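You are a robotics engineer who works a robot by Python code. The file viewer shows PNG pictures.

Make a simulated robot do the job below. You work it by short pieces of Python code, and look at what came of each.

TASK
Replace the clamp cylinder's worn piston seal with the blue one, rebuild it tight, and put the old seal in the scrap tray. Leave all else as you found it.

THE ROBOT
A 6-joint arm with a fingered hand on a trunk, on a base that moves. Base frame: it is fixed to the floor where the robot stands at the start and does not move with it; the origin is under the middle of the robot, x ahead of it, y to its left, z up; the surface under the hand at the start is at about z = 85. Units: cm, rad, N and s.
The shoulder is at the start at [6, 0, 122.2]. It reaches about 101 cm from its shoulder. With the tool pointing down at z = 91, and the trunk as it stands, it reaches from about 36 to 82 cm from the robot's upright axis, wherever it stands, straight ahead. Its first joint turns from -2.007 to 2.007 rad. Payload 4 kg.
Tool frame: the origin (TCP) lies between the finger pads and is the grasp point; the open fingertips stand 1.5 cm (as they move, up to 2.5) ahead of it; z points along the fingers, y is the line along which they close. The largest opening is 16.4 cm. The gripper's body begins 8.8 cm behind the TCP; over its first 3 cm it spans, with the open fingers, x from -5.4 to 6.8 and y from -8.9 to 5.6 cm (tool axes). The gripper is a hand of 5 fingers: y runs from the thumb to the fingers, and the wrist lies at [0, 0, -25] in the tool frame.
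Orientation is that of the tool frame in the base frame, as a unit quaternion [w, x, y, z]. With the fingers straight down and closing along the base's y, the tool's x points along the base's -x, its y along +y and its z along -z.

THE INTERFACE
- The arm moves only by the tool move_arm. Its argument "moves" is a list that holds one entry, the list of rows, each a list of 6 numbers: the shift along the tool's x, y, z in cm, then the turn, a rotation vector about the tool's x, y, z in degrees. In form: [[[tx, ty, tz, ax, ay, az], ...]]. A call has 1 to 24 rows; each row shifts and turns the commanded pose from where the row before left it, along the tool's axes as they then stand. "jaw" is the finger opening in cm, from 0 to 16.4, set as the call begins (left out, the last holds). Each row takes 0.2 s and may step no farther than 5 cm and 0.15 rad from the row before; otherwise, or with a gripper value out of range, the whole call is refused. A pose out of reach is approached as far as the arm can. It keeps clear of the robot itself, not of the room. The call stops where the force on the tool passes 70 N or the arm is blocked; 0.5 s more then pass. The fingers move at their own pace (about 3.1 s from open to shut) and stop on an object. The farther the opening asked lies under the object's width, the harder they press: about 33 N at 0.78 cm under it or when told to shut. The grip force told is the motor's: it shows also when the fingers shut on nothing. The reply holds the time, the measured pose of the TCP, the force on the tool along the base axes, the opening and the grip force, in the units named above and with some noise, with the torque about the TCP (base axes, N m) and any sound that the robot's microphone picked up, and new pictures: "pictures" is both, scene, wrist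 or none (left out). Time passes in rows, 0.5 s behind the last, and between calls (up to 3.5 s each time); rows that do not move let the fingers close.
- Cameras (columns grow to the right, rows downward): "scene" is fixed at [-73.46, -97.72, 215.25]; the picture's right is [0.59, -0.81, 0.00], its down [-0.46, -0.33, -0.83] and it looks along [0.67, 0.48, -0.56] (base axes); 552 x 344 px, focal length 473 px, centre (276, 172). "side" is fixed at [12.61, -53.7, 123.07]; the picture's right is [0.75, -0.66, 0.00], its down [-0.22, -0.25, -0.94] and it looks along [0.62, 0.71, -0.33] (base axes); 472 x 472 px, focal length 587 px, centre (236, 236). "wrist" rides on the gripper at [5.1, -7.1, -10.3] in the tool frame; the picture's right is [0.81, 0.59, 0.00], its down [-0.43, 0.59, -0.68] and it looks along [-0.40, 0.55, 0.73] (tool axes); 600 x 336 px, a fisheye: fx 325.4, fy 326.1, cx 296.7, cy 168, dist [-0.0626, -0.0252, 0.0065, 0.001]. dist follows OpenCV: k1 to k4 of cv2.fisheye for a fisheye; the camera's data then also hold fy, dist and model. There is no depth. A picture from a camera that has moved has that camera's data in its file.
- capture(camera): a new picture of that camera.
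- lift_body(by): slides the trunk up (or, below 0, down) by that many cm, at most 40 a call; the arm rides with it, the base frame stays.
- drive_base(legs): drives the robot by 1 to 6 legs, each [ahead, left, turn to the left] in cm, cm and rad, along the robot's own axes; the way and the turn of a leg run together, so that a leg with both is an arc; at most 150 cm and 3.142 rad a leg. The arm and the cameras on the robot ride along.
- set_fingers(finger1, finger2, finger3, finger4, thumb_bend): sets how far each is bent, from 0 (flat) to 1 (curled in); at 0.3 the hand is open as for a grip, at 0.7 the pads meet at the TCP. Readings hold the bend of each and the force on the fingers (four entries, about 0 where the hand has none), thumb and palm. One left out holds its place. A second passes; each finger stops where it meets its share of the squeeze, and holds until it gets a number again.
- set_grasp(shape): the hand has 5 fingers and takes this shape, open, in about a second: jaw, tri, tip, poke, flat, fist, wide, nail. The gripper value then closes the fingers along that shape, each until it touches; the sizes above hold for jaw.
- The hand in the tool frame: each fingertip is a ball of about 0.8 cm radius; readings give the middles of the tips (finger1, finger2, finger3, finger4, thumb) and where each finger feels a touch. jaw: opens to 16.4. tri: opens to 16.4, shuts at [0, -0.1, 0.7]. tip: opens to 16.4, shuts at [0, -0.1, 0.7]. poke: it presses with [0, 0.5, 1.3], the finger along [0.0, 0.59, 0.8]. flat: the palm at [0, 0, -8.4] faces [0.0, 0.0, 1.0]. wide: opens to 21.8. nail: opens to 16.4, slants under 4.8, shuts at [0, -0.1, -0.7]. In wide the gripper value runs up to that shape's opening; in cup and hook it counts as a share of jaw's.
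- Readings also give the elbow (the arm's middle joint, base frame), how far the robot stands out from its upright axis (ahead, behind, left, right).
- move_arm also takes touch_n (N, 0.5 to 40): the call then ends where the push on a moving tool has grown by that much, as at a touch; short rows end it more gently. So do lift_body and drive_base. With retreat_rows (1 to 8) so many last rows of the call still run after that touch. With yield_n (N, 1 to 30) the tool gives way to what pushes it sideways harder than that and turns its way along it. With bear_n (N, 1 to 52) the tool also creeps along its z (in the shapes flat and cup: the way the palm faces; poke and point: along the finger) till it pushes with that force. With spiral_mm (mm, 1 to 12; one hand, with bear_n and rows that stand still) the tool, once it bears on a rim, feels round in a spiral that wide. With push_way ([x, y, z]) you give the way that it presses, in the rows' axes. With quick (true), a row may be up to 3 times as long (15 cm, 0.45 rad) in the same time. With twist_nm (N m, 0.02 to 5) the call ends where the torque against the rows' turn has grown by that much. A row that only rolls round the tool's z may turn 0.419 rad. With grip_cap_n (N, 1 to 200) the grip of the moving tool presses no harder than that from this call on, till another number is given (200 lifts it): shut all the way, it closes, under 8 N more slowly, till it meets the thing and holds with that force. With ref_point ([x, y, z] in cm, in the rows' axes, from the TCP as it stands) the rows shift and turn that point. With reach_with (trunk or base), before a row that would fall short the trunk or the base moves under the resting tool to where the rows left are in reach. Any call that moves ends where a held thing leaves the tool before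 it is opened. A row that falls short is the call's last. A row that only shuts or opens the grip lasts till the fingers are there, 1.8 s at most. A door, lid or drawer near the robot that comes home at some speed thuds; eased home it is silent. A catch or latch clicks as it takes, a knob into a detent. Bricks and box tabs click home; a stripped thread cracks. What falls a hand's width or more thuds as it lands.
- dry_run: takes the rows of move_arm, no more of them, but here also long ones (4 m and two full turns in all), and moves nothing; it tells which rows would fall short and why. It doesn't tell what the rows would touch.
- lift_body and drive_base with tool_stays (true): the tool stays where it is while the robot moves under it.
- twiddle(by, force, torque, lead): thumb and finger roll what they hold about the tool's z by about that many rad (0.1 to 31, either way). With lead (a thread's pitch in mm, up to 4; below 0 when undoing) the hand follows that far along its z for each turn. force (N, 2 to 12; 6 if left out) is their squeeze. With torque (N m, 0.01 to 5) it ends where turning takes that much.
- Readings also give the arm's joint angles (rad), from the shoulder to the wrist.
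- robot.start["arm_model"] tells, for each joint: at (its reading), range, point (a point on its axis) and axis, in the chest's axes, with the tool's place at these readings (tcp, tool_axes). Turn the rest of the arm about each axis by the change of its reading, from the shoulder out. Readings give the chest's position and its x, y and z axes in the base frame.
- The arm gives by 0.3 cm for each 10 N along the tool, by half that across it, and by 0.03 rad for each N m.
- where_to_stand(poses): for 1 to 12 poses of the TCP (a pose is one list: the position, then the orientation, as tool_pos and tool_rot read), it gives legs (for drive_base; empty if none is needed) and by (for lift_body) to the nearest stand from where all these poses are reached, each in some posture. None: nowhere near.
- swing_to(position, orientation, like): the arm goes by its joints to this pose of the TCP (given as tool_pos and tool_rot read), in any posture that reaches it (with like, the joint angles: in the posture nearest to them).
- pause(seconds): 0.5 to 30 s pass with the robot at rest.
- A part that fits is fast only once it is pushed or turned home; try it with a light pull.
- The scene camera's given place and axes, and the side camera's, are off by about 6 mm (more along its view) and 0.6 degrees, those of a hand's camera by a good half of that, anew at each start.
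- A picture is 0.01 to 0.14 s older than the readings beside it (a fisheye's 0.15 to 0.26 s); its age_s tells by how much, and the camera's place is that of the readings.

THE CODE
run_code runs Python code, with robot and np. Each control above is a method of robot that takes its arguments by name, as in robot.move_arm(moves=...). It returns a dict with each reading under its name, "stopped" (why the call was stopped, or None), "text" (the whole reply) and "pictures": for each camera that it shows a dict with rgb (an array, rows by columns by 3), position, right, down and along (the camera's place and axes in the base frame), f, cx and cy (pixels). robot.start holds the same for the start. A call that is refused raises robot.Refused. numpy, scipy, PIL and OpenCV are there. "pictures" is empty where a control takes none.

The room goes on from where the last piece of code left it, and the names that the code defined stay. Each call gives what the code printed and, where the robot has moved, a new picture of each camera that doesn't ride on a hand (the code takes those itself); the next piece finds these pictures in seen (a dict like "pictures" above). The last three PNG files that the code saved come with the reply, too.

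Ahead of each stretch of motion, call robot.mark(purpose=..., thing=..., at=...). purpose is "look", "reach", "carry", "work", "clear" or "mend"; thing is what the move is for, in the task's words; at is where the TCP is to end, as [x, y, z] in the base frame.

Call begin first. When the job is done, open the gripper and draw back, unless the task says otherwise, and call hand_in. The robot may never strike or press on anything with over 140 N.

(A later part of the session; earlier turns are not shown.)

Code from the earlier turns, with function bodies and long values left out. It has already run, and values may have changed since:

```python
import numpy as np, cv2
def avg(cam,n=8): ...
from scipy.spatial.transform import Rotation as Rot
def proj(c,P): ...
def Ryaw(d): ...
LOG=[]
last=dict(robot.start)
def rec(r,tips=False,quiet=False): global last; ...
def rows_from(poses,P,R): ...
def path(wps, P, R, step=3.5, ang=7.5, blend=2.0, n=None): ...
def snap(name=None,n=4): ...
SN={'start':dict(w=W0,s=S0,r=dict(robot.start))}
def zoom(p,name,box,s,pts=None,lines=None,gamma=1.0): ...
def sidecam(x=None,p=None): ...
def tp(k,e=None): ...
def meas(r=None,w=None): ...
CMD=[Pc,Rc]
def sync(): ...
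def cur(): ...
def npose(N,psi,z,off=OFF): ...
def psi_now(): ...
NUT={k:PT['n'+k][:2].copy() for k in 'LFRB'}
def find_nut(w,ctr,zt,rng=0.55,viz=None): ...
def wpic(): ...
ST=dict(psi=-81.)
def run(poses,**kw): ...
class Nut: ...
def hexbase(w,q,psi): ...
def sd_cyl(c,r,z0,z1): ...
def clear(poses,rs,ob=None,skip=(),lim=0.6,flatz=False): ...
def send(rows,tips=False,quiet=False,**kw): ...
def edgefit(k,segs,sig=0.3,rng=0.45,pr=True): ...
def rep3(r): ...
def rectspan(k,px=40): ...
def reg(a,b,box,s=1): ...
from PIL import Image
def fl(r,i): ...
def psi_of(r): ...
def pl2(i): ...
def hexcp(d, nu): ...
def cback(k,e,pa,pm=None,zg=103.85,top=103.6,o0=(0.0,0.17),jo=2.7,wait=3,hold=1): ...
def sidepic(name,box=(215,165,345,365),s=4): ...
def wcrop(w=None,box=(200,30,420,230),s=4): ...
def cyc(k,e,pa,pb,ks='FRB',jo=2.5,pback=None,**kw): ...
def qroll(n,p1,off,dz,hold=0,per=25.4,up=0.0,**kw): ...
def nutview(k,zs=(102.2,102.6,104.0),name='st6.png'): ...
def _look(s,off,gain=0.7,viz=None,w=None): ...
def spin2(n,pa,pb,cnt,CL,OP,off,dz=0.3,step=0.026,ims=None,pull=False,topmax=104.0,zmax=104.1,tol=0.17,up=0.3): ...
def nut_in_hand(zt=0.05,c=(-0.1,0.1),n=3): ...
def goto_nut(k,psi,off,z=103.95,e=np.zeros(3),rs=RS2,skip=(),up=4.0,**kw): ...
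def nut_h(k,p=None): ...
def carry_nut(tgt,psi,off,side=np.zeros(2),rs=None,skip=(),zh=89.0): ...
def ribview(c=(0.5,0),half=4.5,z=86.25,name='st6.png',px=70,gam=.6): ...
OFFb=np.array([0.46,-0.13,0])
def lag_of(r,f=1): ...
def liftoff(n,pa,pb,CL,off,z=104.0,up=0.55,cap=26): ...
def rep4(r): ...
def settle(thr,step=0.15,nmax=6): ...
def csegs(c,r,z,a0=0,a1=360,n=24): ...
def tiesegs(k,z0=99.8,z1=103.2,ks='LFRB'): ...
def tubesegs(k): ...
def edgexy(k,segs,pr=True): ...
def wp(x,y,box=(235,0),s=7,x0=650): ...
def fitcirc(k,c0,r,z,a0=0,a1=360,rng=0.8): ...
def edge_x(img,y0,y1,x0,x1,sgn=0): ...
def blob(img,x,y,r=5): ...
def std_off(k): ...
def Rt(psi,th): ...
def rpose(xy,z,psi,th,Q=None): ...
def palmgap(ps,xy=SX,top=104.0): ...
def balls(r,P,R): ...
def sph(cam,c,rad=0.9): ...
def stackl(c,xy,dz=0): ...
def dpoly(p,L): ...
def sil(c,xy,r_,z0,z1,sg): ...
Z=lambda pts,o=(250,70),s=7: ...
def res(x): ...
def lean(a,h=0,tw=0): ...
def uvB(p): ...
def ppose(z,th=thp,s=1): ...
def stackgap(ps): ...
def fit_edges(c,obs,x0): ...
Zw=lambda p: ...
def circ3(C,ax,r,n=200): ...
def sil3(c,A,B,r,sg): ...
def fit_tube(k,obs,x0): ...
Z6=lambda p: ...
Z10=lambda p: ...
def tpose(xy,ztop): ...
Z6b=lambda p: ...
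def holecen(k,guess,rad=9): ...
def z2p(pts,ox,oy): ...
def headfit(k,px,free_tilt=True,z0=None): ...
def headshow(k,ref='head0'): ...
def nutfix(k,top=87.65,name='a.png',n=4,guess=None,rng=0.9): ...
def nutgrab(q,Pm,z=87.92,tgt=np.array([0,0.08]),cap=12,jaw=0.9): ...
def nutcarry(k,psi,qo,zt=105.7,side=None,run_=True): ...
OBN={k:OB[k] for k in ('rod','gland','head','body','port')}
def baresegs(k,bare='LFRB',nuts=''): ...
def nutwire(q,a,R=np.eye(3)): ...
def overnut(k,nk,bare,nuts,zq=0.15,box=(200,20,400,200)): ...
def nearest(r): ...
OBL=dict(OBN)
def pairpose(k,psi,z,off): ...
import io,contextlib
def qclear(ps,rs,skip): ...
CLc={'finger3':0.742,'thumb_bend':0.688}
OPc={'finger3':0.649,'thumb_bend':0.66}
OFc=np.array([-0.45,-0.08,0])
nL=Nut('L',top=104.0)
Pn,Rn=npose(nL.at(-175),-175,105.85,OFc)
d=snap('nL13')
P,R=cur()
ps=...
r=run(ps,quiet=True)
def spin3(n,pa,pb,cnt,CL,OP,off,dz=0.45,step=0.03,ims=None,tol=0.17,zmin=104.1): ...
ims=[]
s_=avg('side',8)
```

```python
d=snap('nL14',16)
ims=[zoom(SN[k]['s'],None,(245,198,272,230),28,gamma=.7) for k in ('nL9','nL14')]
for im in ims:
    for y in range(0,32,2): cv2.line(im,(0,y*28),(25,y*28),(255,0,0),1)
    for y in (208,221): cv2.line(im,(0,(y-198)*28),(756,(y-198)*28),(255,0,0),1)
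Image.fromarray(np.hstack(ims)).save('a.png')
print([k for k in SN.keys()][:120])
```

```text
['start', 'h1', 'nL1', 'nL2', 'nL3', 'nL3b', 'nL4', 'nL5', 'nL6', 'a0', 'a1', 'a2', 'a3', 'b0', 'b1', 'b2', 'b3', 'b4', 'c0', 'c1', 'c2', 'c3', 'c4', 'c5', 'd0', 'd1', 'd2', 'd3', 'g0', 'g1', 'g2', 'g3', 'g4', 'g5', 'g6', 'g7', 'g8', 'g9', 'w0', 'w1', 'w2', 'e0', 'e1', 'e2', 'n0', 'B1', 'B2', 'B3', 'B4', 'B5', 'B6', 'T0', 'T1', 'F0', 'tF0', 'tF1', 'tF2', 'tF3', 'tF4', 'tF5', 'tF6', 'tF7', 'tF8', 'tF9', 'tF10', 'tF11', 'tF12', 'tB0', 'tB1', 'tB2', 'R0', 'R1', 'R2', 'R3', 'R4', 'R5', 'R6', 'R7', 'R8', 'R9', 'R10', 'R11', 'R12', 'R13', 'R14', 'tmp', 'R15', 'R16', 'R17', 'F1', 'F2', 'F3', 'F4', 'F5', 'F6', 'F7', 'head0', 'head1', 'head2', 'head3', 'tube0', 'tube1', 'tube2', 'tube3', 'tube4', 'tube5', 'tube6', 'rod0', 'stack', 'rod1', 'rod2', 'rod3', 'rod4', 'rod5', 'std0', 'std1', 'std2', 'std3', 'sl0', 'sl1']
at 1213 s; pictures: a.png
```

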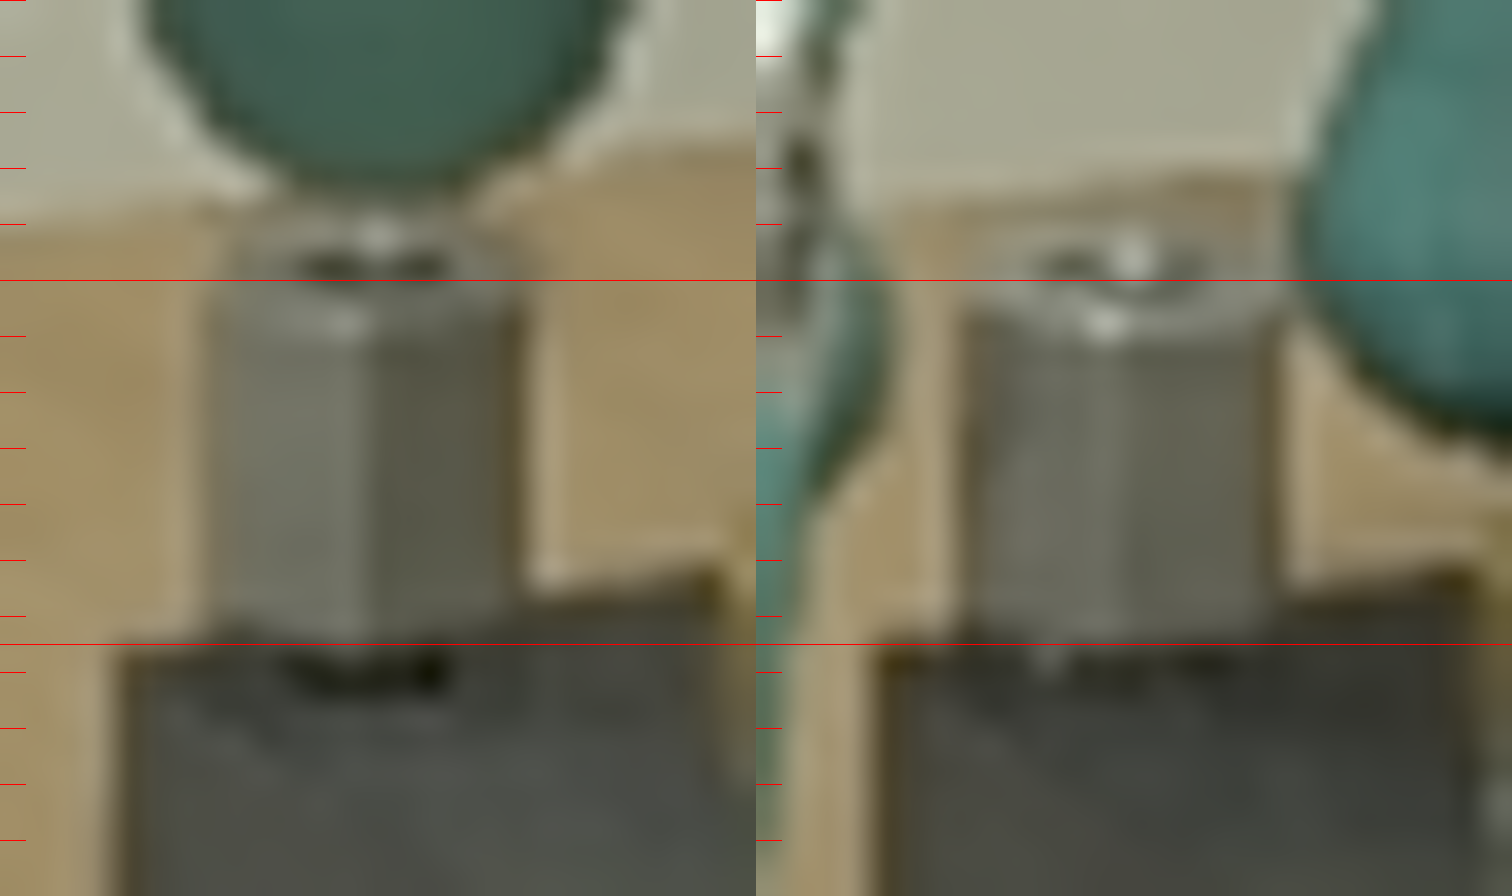

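```python
ims=[]; spin3(nL,-160,-272,4,CLc,OPc,OFc,ims=ims,tol=0.2)
Image.fromarray(np.vstack(ims)).save('a.png'); d=snap('nL15',10); print(nut_h('L',d['s']))
def hshow(ks,k='L',name='b.png'):
    u=proj(sidecam(),np.r_[NUT[k],103.1])[0].astype(int)
    ims=[zoom(SN[kk]['s'],None,(u[0]-15,u[1]-16,u[0]+13,u[1]+14),18,gamma=.7) for kk in ks]
    for im in ims:
        for y in (10,24): cv2.line(im,(0,y*18),(60,y*18),(255,0,0),1)
    Image.fromarray(np.hstack(ims)).save(name)
hshow(['nL9','nL15','start'])
```

```text
L 3 t 1218.2 F0 [-1.7, 1.7, -0.2] F [1.0, 0.6, -0.4] Mz 0.0 ff 3.7 4.3 rho 1.44 1.06 lag -0.17 hex 12 44 q [-0.35 -0.08] [-0.5  -0.13] open 0.0 0.0  
L 4 t 1224.1 F0 [-1.4, -1.9, 1.6] F [-0.8, 0.5, 1.9] Mz -0.03 ff 3.7 2.9 rho 1.34 1.34 lag -0.17 hex 47 54 q [-0.35 -0.05] [-0.4  -0.11] open 0.0 0.1  
L 5 t 1230.3 F0 [-2.5, 1.7, 1.6] F [2.0, -2.1, 2.6] Mz -0.04 ff 2.2 3.8 rho 1.46 1.12 lag -0.42 hex 56 46 q [-0.45 -0.08] [-0.4  -0.13] open 0.0 0.0  
L 6 t 1236.8 F0 [-1.9, 1.2, 1.0] F [0.8, -0.8, 0.0] Mz 0.0 ff 2.2 3.4 rho 1.39 1.15 lag -0.34 hex 47 44 q [-0.43 -0.08] [-0.5  -0.13] open 0.0 0.0  
(102.5, 103.82)
at 1238 s; pictures: scene, side, a.png, b.png
```

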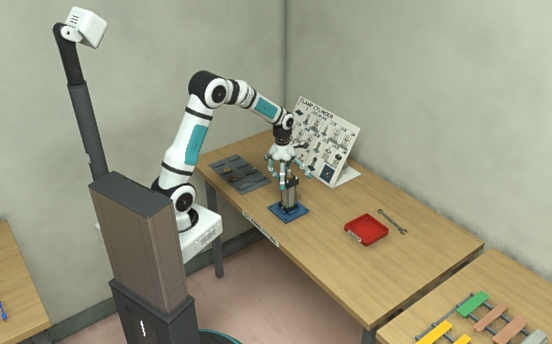

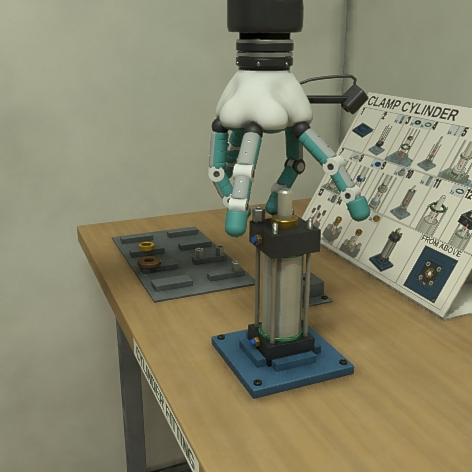

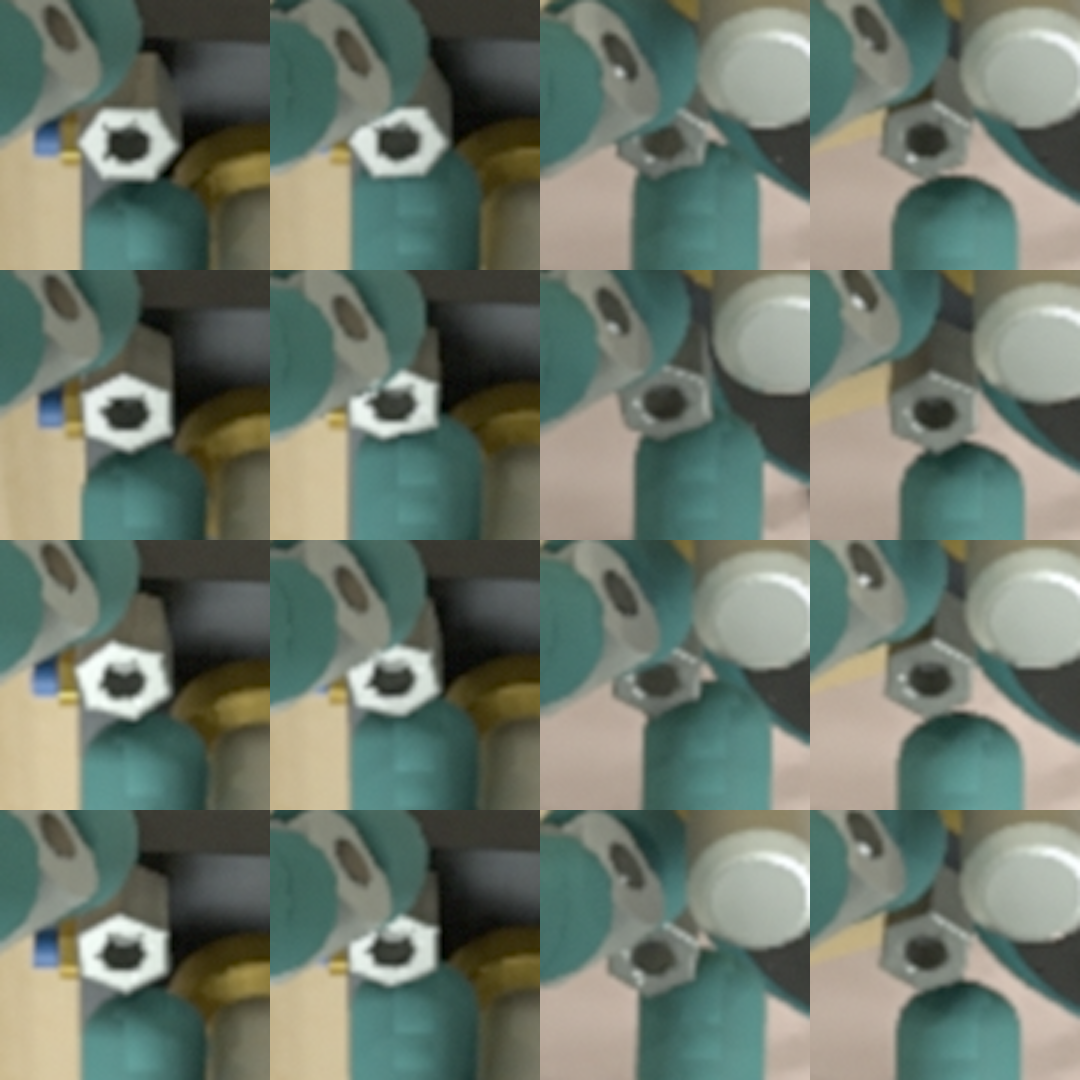

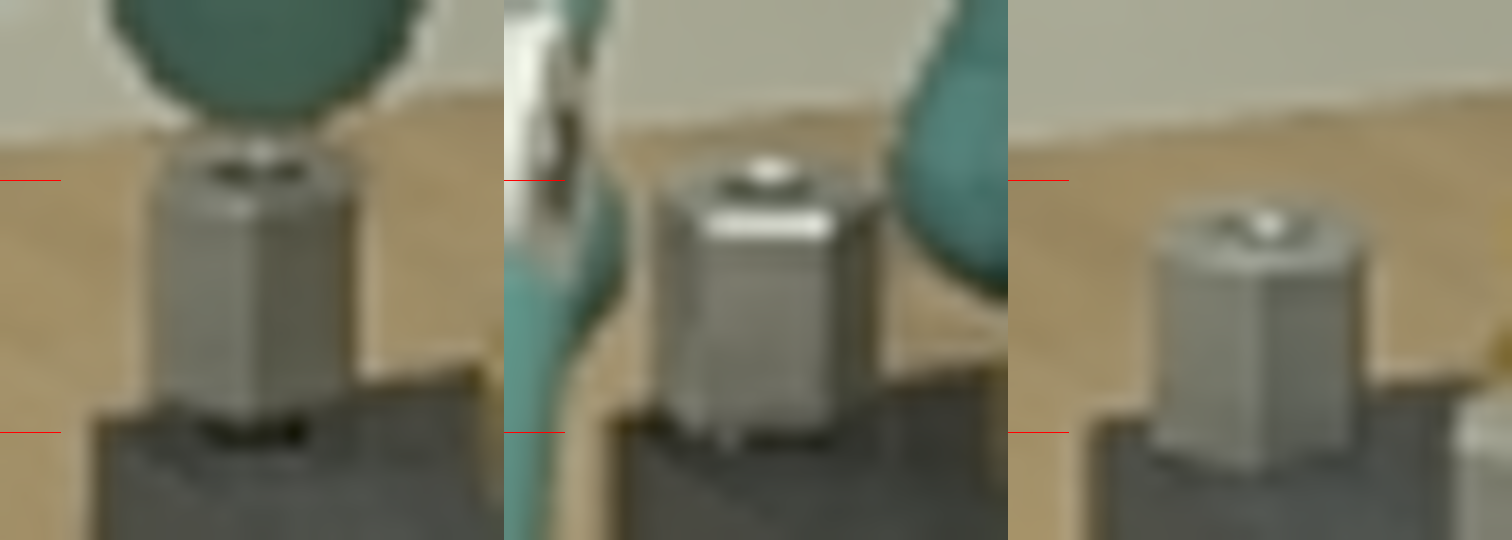

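```python
nL.top=103.89
CLd={'finger3':0.755,'thumb_bend':0.698}
qroll(nL,-160,OFc,0.4,grip_cap_n=25)
ims=[]; spin3(nL,-160,-272,3,CLd,OPc,OFc,ims=ims,tol=0.2,dz=0.4,step=0.026)
Image.fromarray(np.vstack(ims)).save('a.png'); d=snap('nL16',10); print(nut_h('L',d['s'])); hshow(['nL15','nL16','start'])
```

```text
L 7 t 1242.9 F0 [-1.1, 1.8, -0.2] F [1.8, 1.5, 1.3] Mz 0.0 ff 3.5 4.6 rho 1.59 0.96 lag -0.11 hex 45 50 q [-0.35 -0.11] [-0.42 -0.06] open 0.0 0.1  
L 8 t 1249.6 F0 [-2.1, 1.5, 0.5] F [1.6, -0.8, -0.3] Mz 0.02 ff 3.3 5.3 rho 1.69 0.91 lag -0.07 hex 51 48 q [-0.47 -0.06] [-0.42 -0.03] open 0.0 0.0  
L 9 t 1255.9 F0 [-2.0, 2.3, 0.3] F [2.5, 0.0, -0.2] Mz 0.0 ff 3.1 5.0 rho 1.80 0.93 lag -0.16 hex 49 50 q [-0.4  -0.06] [-0.45 -0.13] open 0.0 0.0  
(102.4, 103.7)
at 1257 s; pictures: scene, side, a.png, b.png
```

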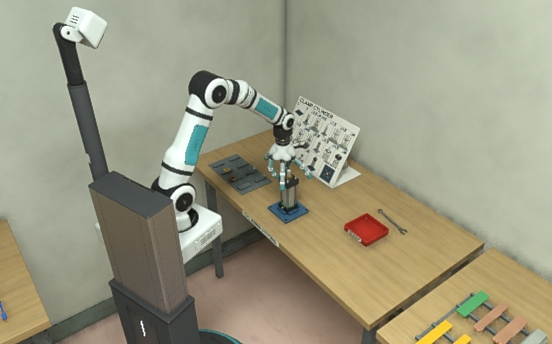

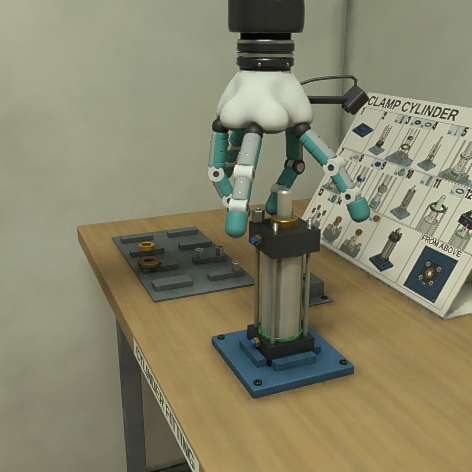

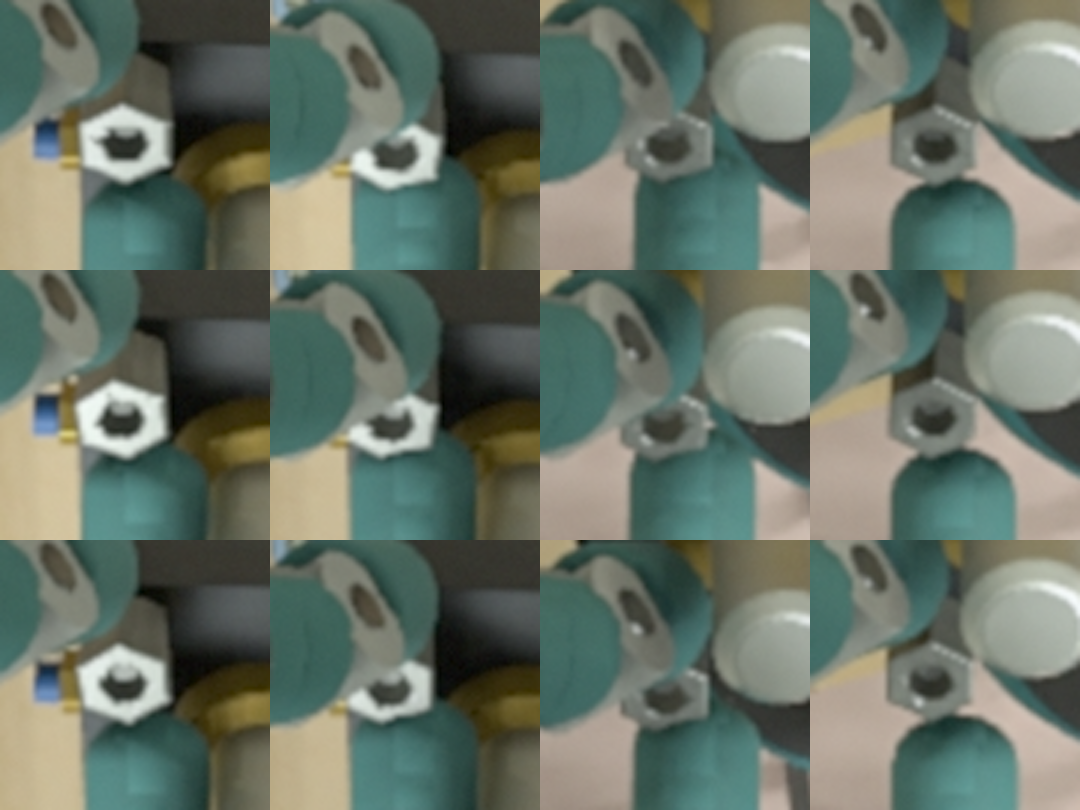

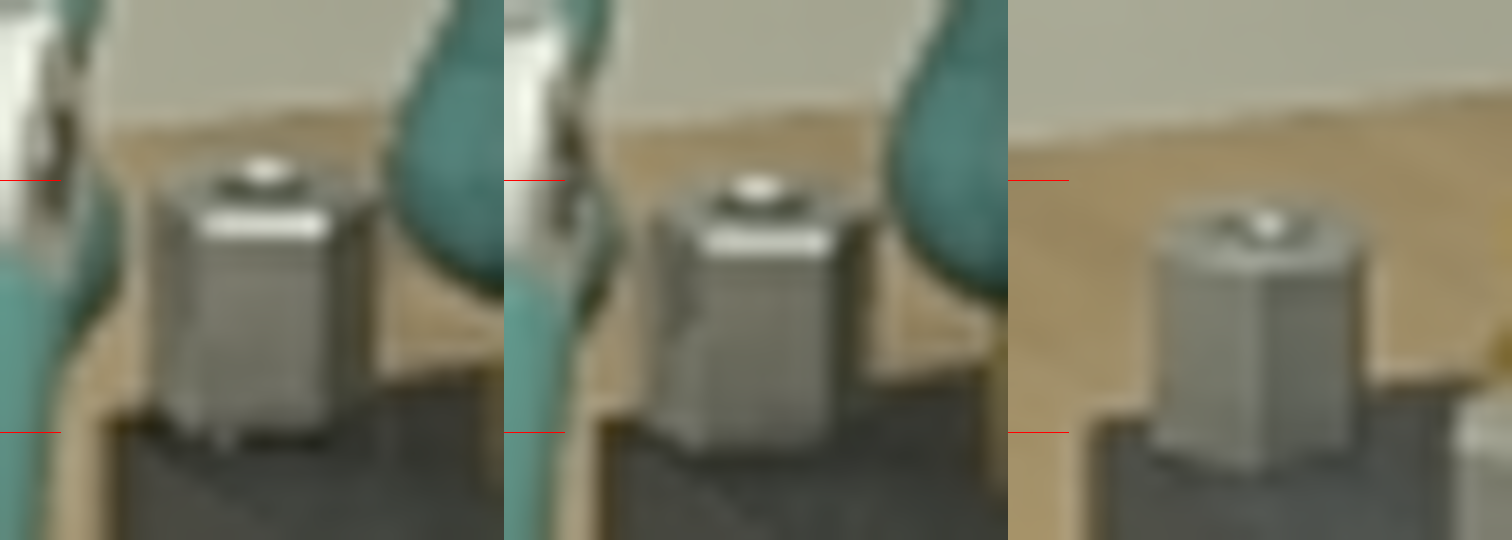

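```python
nL.top=103.8
OFd=np.array([-0.46,0.07,0]); OPd={'finger3':0.644,'thumb_bend':0.666}
ims=[]; spin3(nL,-161,-272,4,CLd,OPd,OFd,ims=ims,tol=0.2,dz=0.42,step=0.032,zmin=104.08)
Image.fromarray(np.vstack(ims)).save('a.png'); d=snap('nL17',10); print(nut_h('L',d['s'])); hshow(['nL16','nL17','start'])
```

```text
L 10 t 1261.4 F0 [-3.3, 0.2, 2.8] F [0.0, -0.9, 0.0] Mz 0.01 ff 2.8 2.5 rho 1.65 1.07 lag -0.26 hex 53 45 q [-0.56  0.07] [-0.33 -0.06] open 0.1 0.0 stopped in row 5: the held thing left the tool; the commanded pose is now the measured one 
(102.48, 103.8)
at 1263 s; pictures: scene, side, a.png, b.png
```

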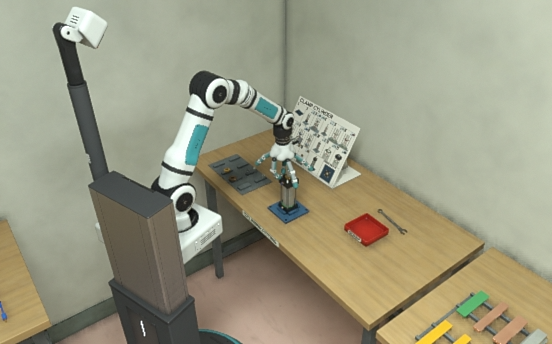

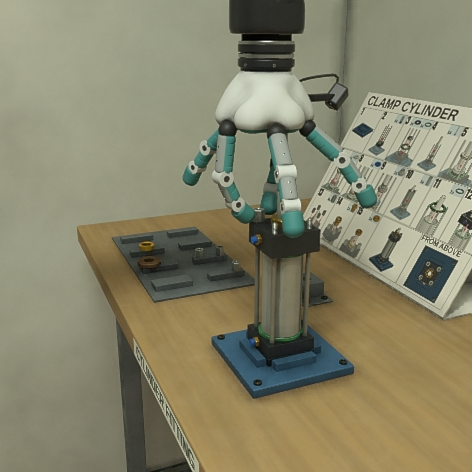

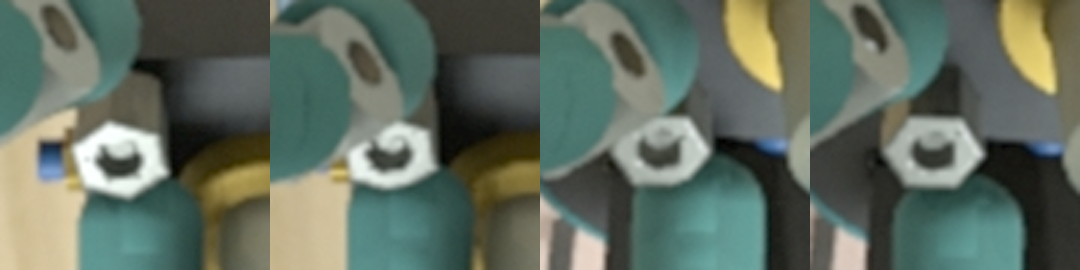

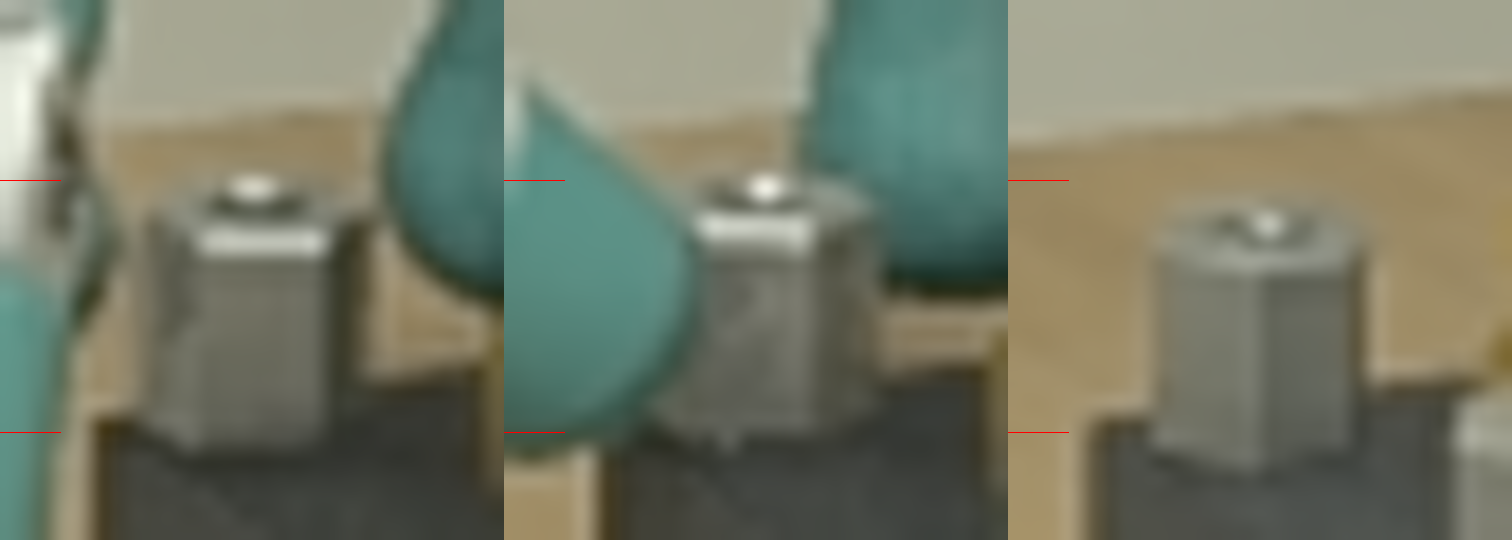

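```python
print(ST['psi'],{k:v.round(2) for k,v in nL.d.items()},nL.zb)
def resync(n,off):
    ks=sorted(k for k in n.d if getattr(n,'keep',None) is None or k in n.keep); w=avg('wrist',2); P,R=cur(); n.zb=meas(w=w)[0][2]-P[2]
    q,a,sc,ho=find_nut(w,R.T@np.r_[n.xy-P[:2],0],P[2]+n.zb-n.top); dn=(P+R@q)[:2]-n.xy
    old=np.array([np.interp(ST['psi'],ks,[n.d[k][i] for k in ks]) for i in (0,1)])
    n.d={k:n.d[k]+dn-old for k in ks}; print('resync',(dn-old).round(2),'sc %.1f'%sc,'zb %.2f'%n.zb)
nL.keep=(-161,-272); resync(nL,OFd)
nL.top=103.8
OFd=np.array([-0.42,0.0,0]); OPd={'finger3':0.646,'thumb_bend':0.663}
ims=[]; spin3(nL,-161,-272,4,CLd,OPd,OFd,ims=ims,tol=0.2,dz=0.4,step=0.03,zmin=104.08)
Image.fromarray(np.vstack(ims)).save('a.png'); d=snap('nL18',10); print(nut_h('L',d['s'])); hshow(['nL17','nL18','start'])
```

```text
-245.07137038353233 {-175: array([0.09, 0.15]), -160: array([0.23, 0.24]), -272: array([0.28, 0.14]), -161: array([0.17, 0.22]), -245: array([0.35, 0.  ])} -0.0924254295689622
resync [ 0.04 -0.21] sc 6.8 zb 0.01
   corrected [-0.34 -0.3 ] [-0.37 -0.05]
L 11 t 1267.5 F0 [-1.4, 0.9, 1.4] F [-1.9, 0.4, 0.5] Mz 0.02 ff 3.7 2.3 rho 1.63 0.98 lag -0.37 hex 48 23 q [-0.34 -0.3 ] [-0.52 -0.03] open 0.0 0.1  
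L 12 t 1272.5 F0 [-1.5, -0.9, 1.2] F [1.5, 0.4, 1.0] Mz -0.01 ff 2.5 2.9 rho 1.56 1.05 lag -0.20 hex 25 51 q [-0.39  0.08] [-0.5  -0.05] open 0.0 0.1  
L 13 t 1278.2 F0 [-0.9, 3.2, 1.3] F [-0.2, -1.1, 0.0] Mz 0.0 ff 2.3 2.9 rho 1.73 1.12 lag -0.23 hex 54 58 q [-0.39 -0.05] [-0.27  0.05] open 0.0 0.0  
L 14 t 1283.1 F0 [-2.9, -1.2, 2.0] F [-1.0, -0.6, 0.2] Mz 0.05 ff 2.7 2.4 rho 1.71 1.02 lag -0.22 hex 1 23 q [-0.52  0.15] [-0.36  0.  ] open 0.0 0.1 stopped in row 5: the held thing left the tool; the commanded pose is now the measured one 
(102.36, 103.94)
at 1285 s; pictures: scene, side, a.png, b.png
```

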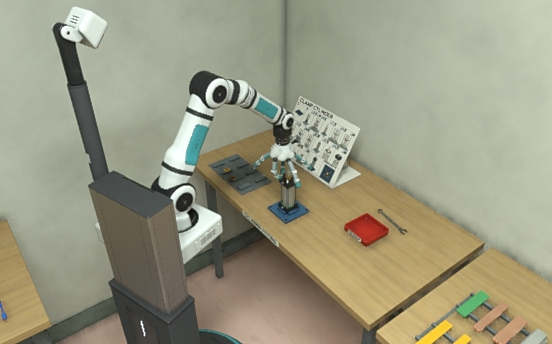

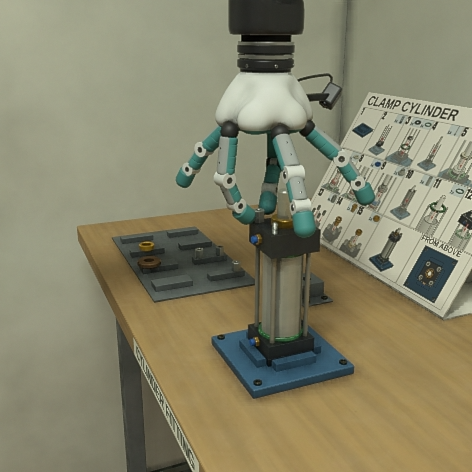

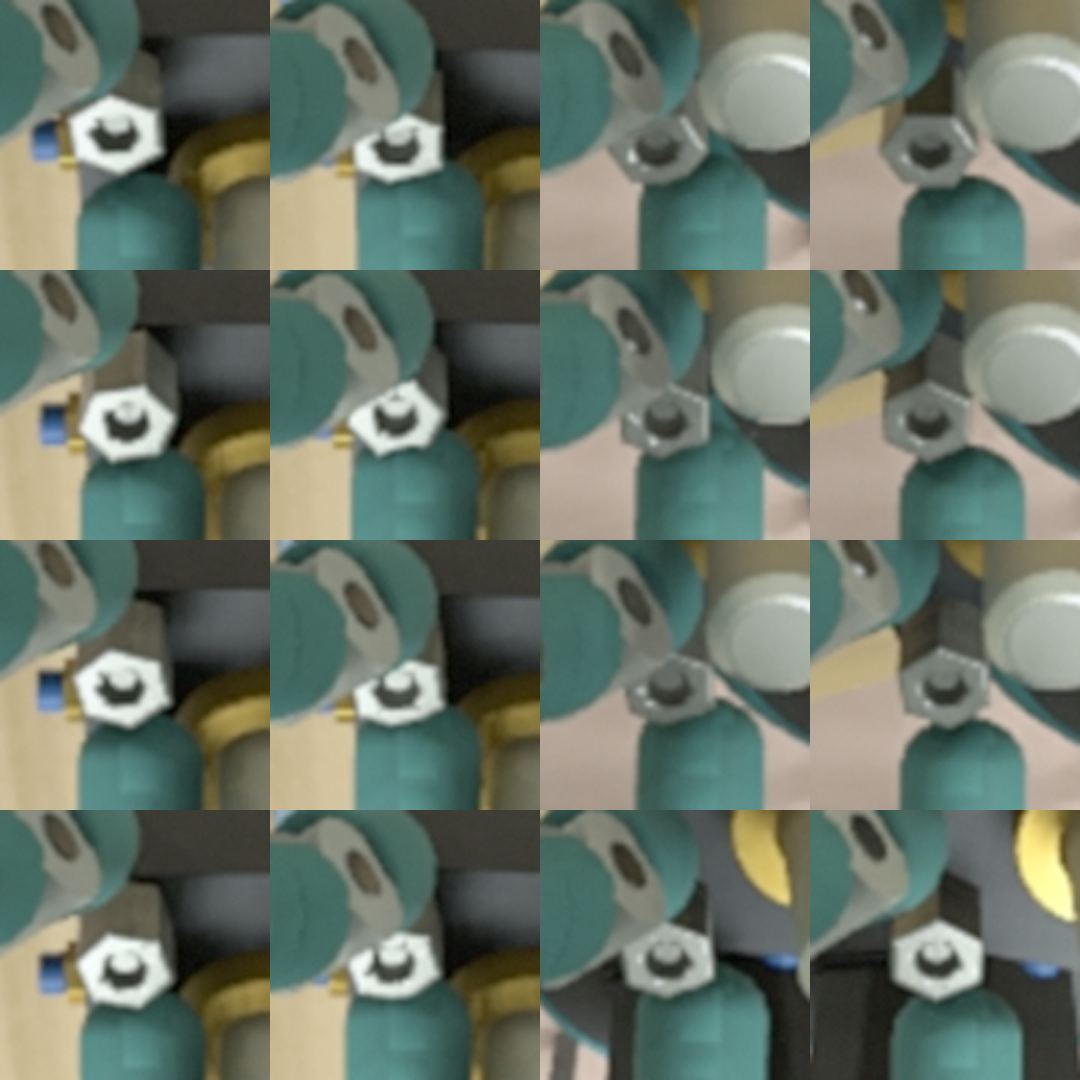

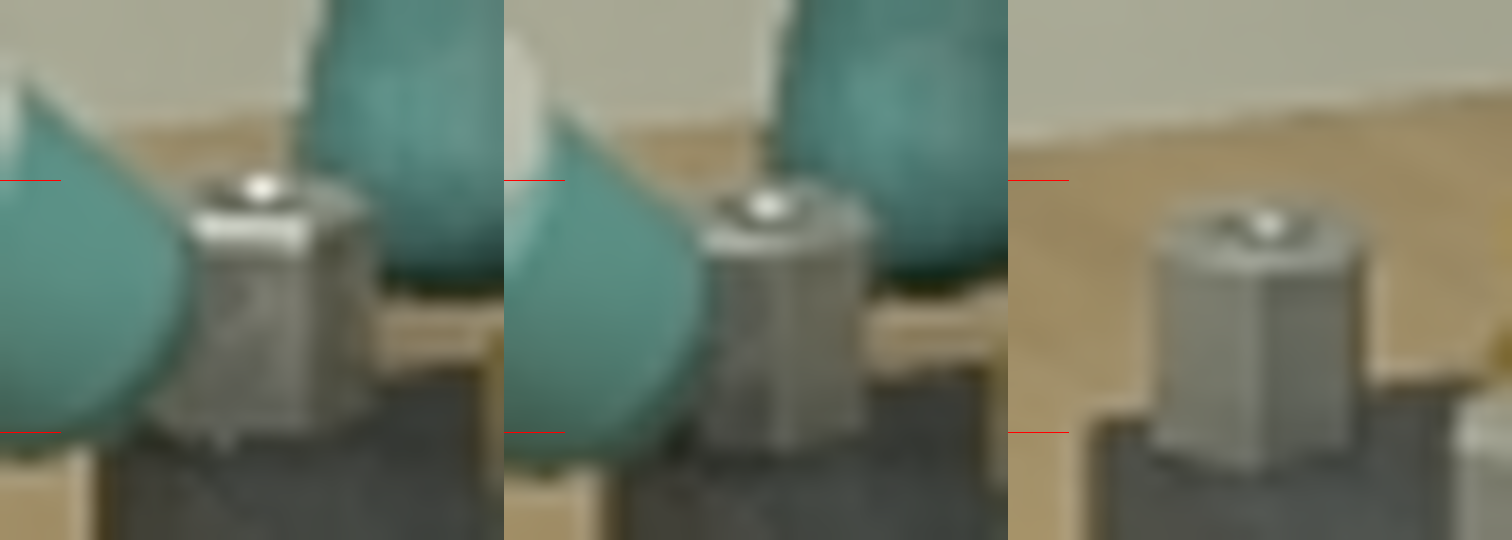

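```python
P,R=cur(); p0=ST['psi']; print(P,p0)
xy=np.array(NUT['L'])
O3b=np.array([0,0.08,0])
wps=[(np.r_[P[:2],106.5],Ryaw(p0+3)),npose(xy+[-0.3,0.6],p0+45,108.6,O3b),npose(xy+[-0.3,0.6],p0+120,108.6,O3b),npose(xy,-62,106.8,O3b),npose(xy,-57,105.9,O3b)]
ps=path(wps,P,R,step=1.6,ang=20,blend=0.8); print(len(ps))
clear(ps[:4],[11.7,9,1.9,11.5,1.6],ob=OBL,skip=('nL','tL'),lim=0.8);clear(ps[3:],[11.7,4.7,2.1,11.5,2.1],ob=OBL,skip=('nL','tL'),lim=0.8);clear(ps[3:],[11.7,2.1,2.1,11.5,2.1],ob=OBL,skip=('nL','tL'),lim=0.8)
print([round(psi_of({'tool_rot':Rot.from_matrix(R_).as_quat()[[3,0,1,2]]})) for _,R_ in ps],[round(p[2],1) for p,_ in ps])
```

```text
[ 57.37  -7.31 104.05] -239.1463581707826
12
{}
{'rod': (0.19, '3.3', 5)}
{'rod': (0.19, '3.3', 5)}
[122, 124, 142, 162, -178, -159, -139, -119, -100, -80, -61, -57] [np.float64(104.8), np.float64(106.3), np.float64(107.4), np.float64(108.3), np.float64(108.6), np.float64(108.6), np.float64(108.6), np.float64(108.5), np.float64(108.0), np.float64(107.4), np.float64(106.6), np.float64(105.9)]
at 1285 s; pictures: none, as the robot has not moved
```

```python
r=send(rows_from(ps,*cur()),jaw=2.6,quiet=True,quick=True); ST['psi']=-57.; rep3(r)
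d=snap('nL19'); e=edgefit('nL19',baresegs('nL19','FRB','L')); P_,R_=tp('nL19')
q,a,sc,ho=find_nut(d['w'],R_.T@(np.r_[NUT['L'],103.72]-P_),P_[2]-103.72,rng=0.4); print(q,a,sc,'hex base',hexbase(d['w'],q,-57),P_+R_@q)
zoom(d['w'],'a.png',(200,0,400,200),5,gamma=.75); hshow(['nL18','nL19','start'])
```

```text
t 1287.6 w 2.66 F [-0.5, -0.2, -0.7] Mz -0.01 ff [0.0, 0.1, 0.0] lag [1, 0] rho [2.22 1.95 2.12] z [0.77 0.68 0.74]  
edgefit nL19 shift [-0.11 -0.13  0.06] score 0.58 vs CMD [-0.11 -0.18  0.11]
[0.21 0.17 2.29] 36 6.1682670061753395 hex base (np.float32(24.236557), np.float32(0.53781897)) [ 56.69  -7.09 103.72]
at 1288 s; pictures: scene, side, a.png, b.png
```

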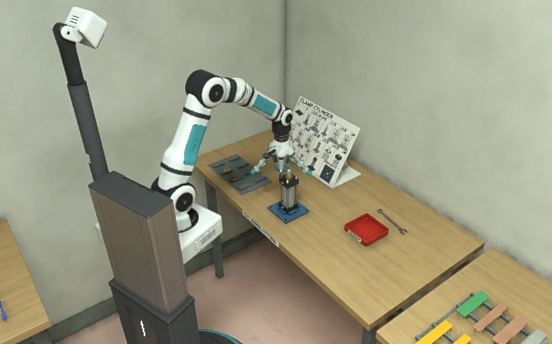

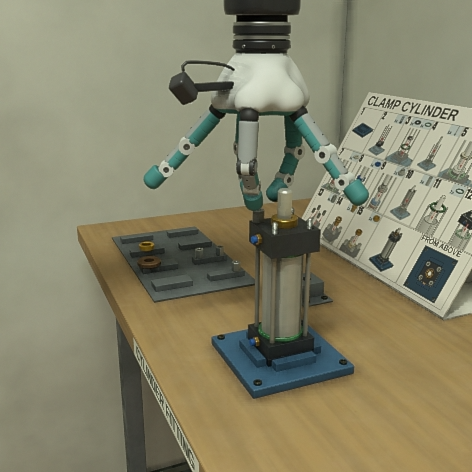

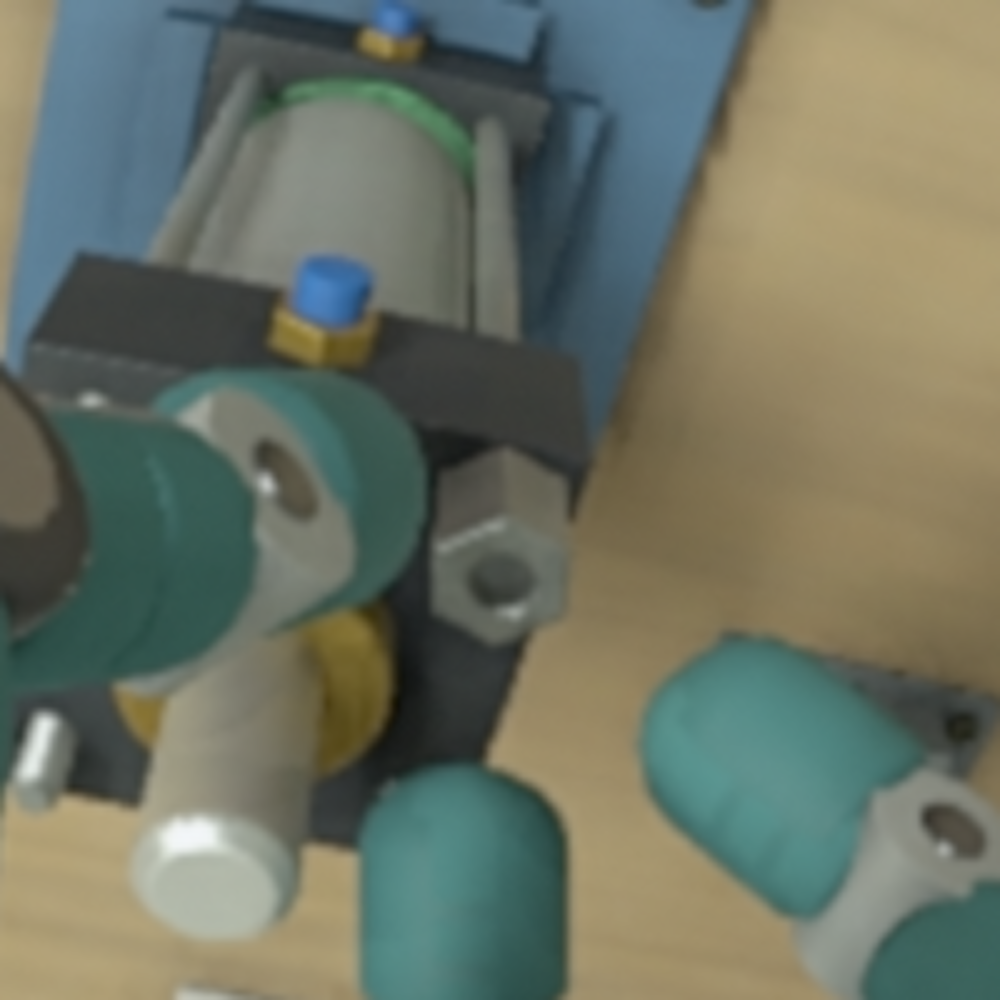

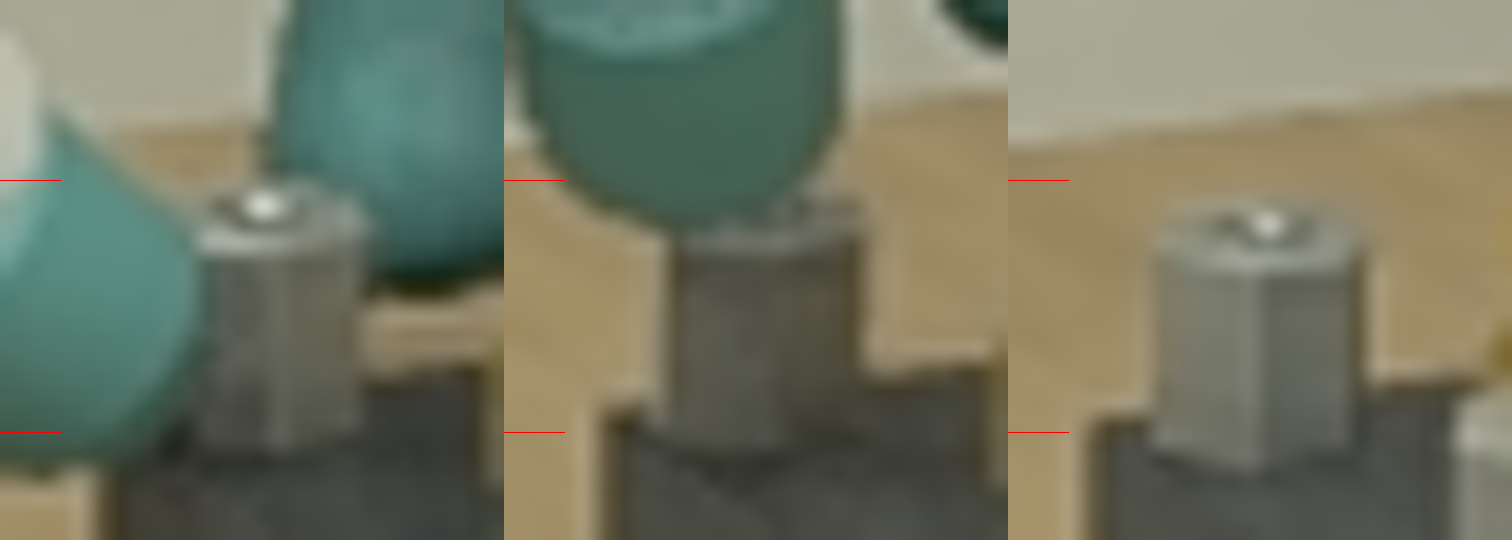

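```python
P,R=cur(); dd=R@np.r_[q[:2]-[0.03,0.06],0]*0.8; zc=103.98-e[2]
r=run([(np.r_[(P+dd)[:2],z],R) for z in (105.1,104.3,zc)],quiet=True); rep3(r)
def nq(top,k='tmp',rng=0.45):
    d=snap(k,2); w=d['w']; Pm,Rm=meas(w=w); q,a,sc,ho=find_nut(w,np.array([0,0.05,0]),Pm[2]-top,rng=rng); h=hexbase(w,q,psi_now())
    print('q',q.round(2),'sc %.1f'%sc,'hex %.0f (%.2f) %.0f'%(h[0],h[1],(180-a+psi_now())%60),'TCP',Pm.round(2),'psi %.1f'%psi_now()); return q,h[0]
q,h=nq(103.72)
zoom(SN['tmp']['w'],'a.png',(220,60,380,220),5,gamma=.75)
```

```text
t 1288.5 w 2.6 F [0.1, -0.3, 0.4] Mz -0.02 ff [0.0, 0.1, 0.1] lag [0, 0] rho [2.03 1.95 2.08] z [0.69 0.68 0.6 ]  
q [ 0.2  -0.1   0.23] sc 6.6 hex 24 (0.60) 27 TCP [ 56.79  -7.17 103.95] psi -57.0
at 1289 s; pictures: scene, side, a.png
```

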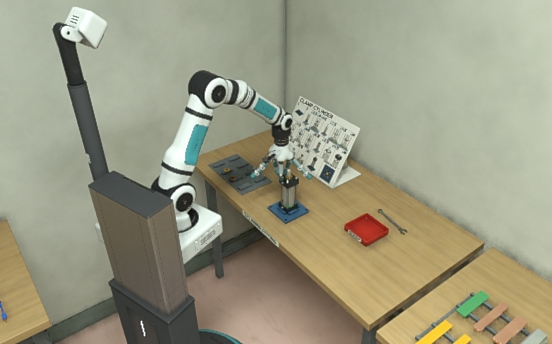

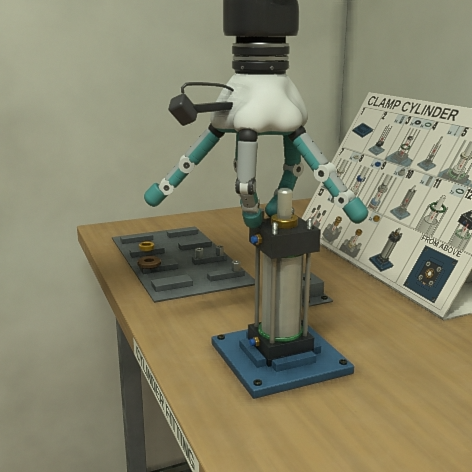

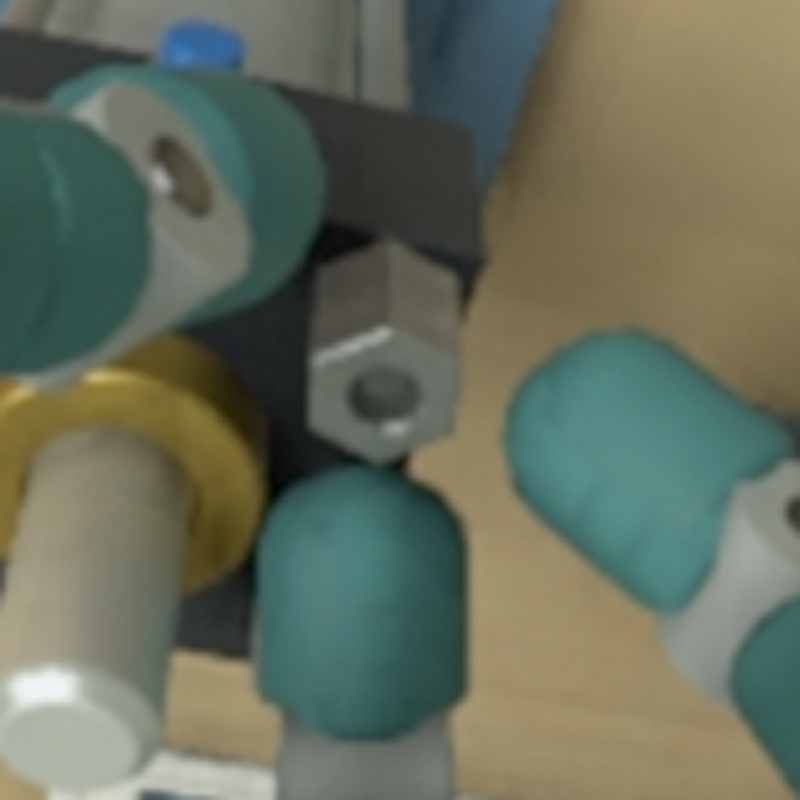

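```python
r=send([[0.12,-0.09,0,0,0,0]],quiet=True,grip_cap_n=22)
r=rec(robot.twiddle(by=2.0,force=6,lead=1.0),quiet=True); print(r['text']); sync()
q,h=nq(103.72)
zoom(SN['tmp']['w'],'a.png',(220,60,380,220),5,gamma=.75)
```

```text
time_s: 1302.5
tool_pos: [57.21, -7.08, 104.32]
tool_rot: [0.002, 0.913, 0.407, 0.0]
force: [3.1, 0.3, -0.4]
mean force: [2.49, 1.15, 0.11]
moment: [0.01, -0.02, 0.07]
grip_width: 0.0
grasp_force: 6.2
shape: tip
bend: [0.27, 0.68, 0.7, 0.21, 0.7]
finger forces: [0.1, 0.1, 0.2, 0.1, 0.1, 0.0]
fingertips: [[8.89, -2.89, 0.51], [0.7, 0.49, 0.96], [-0.29, 0.43, 0.73], [-9.4, -3.13, 0.45], [-0.08, -0.31, 0.65]]
joint angles: [0.138, 0.424, 0.0, 1.85, -0.005, 0.862, 0.597]
elbow: [24.08, -2.39, 152.66]
trunk travel left (down, up): [-75.0, 24.0]
robot x, y, heading: [0.28, -0.12, 0.001]
stands out: [63.1, 30.8, 30.8, 30.8]
chest position: [0.29, 0.2, 122.24]
chest axes: [[1.0, 0.0, -0.0018], [0.0, 1.0, -0.0007], [0.0018, 0.0007, 1.0]]
fingers rolled: 1.1
strokes: 2
stopped: the grip shut on nothing
q [0.35 0.15 0.68] sc 2.6 hex 39 (0.38) 27 TCP [ 57.27  -6.99 104.4 ] psi -132.0
at 1302 s; pictures: scene, side, a.png
```

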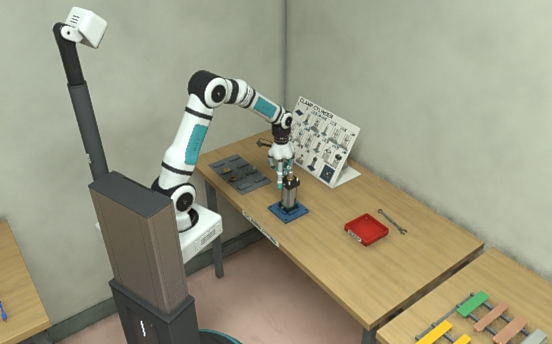

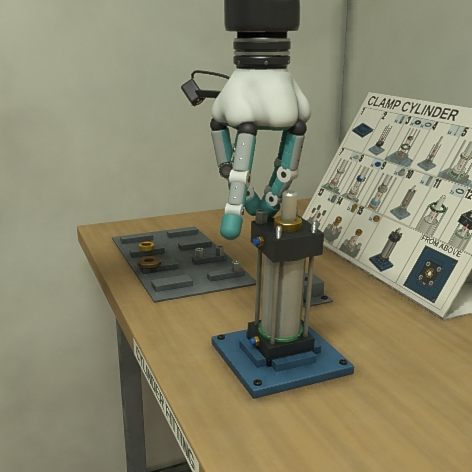

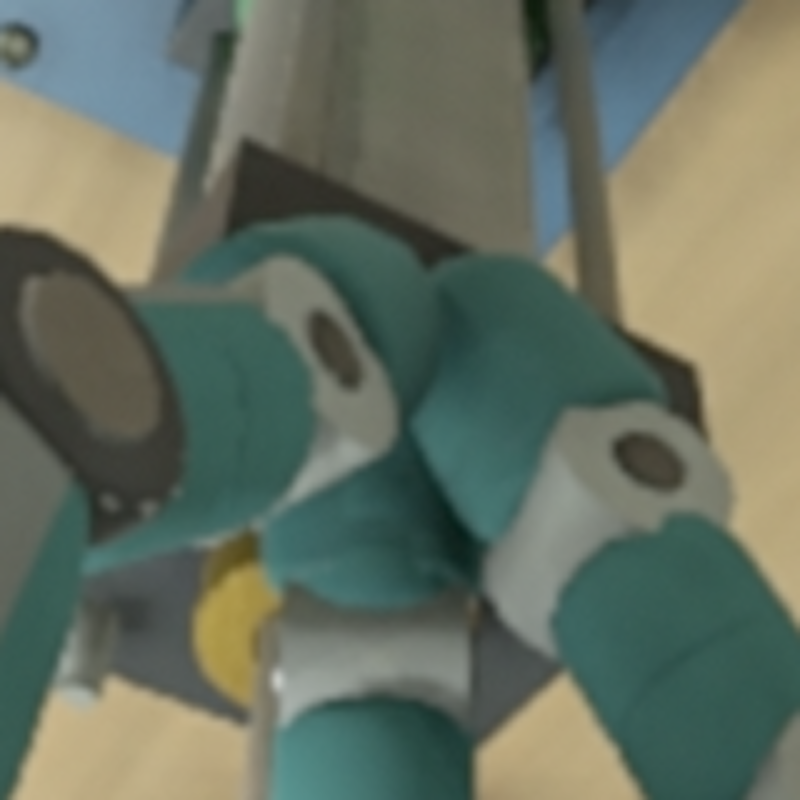

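```python
d=snap('tw0',6)
Image.fromarray(np.hstack([zoom(SN[k]['s'],None,(205,150,345,390),5,gamma=.8) for k in ('nL19','tw0')])).save('a.png')
zoom(d['w'],'b.png',(100,0,500,336),3,gamma=.8)
sc=avg('scene',4); zoom(sc,'c.png',(255,140,325,225),12,gamma=.8)
```

```text
at 1302 s; pictures: a.png, b.png, c.png
```

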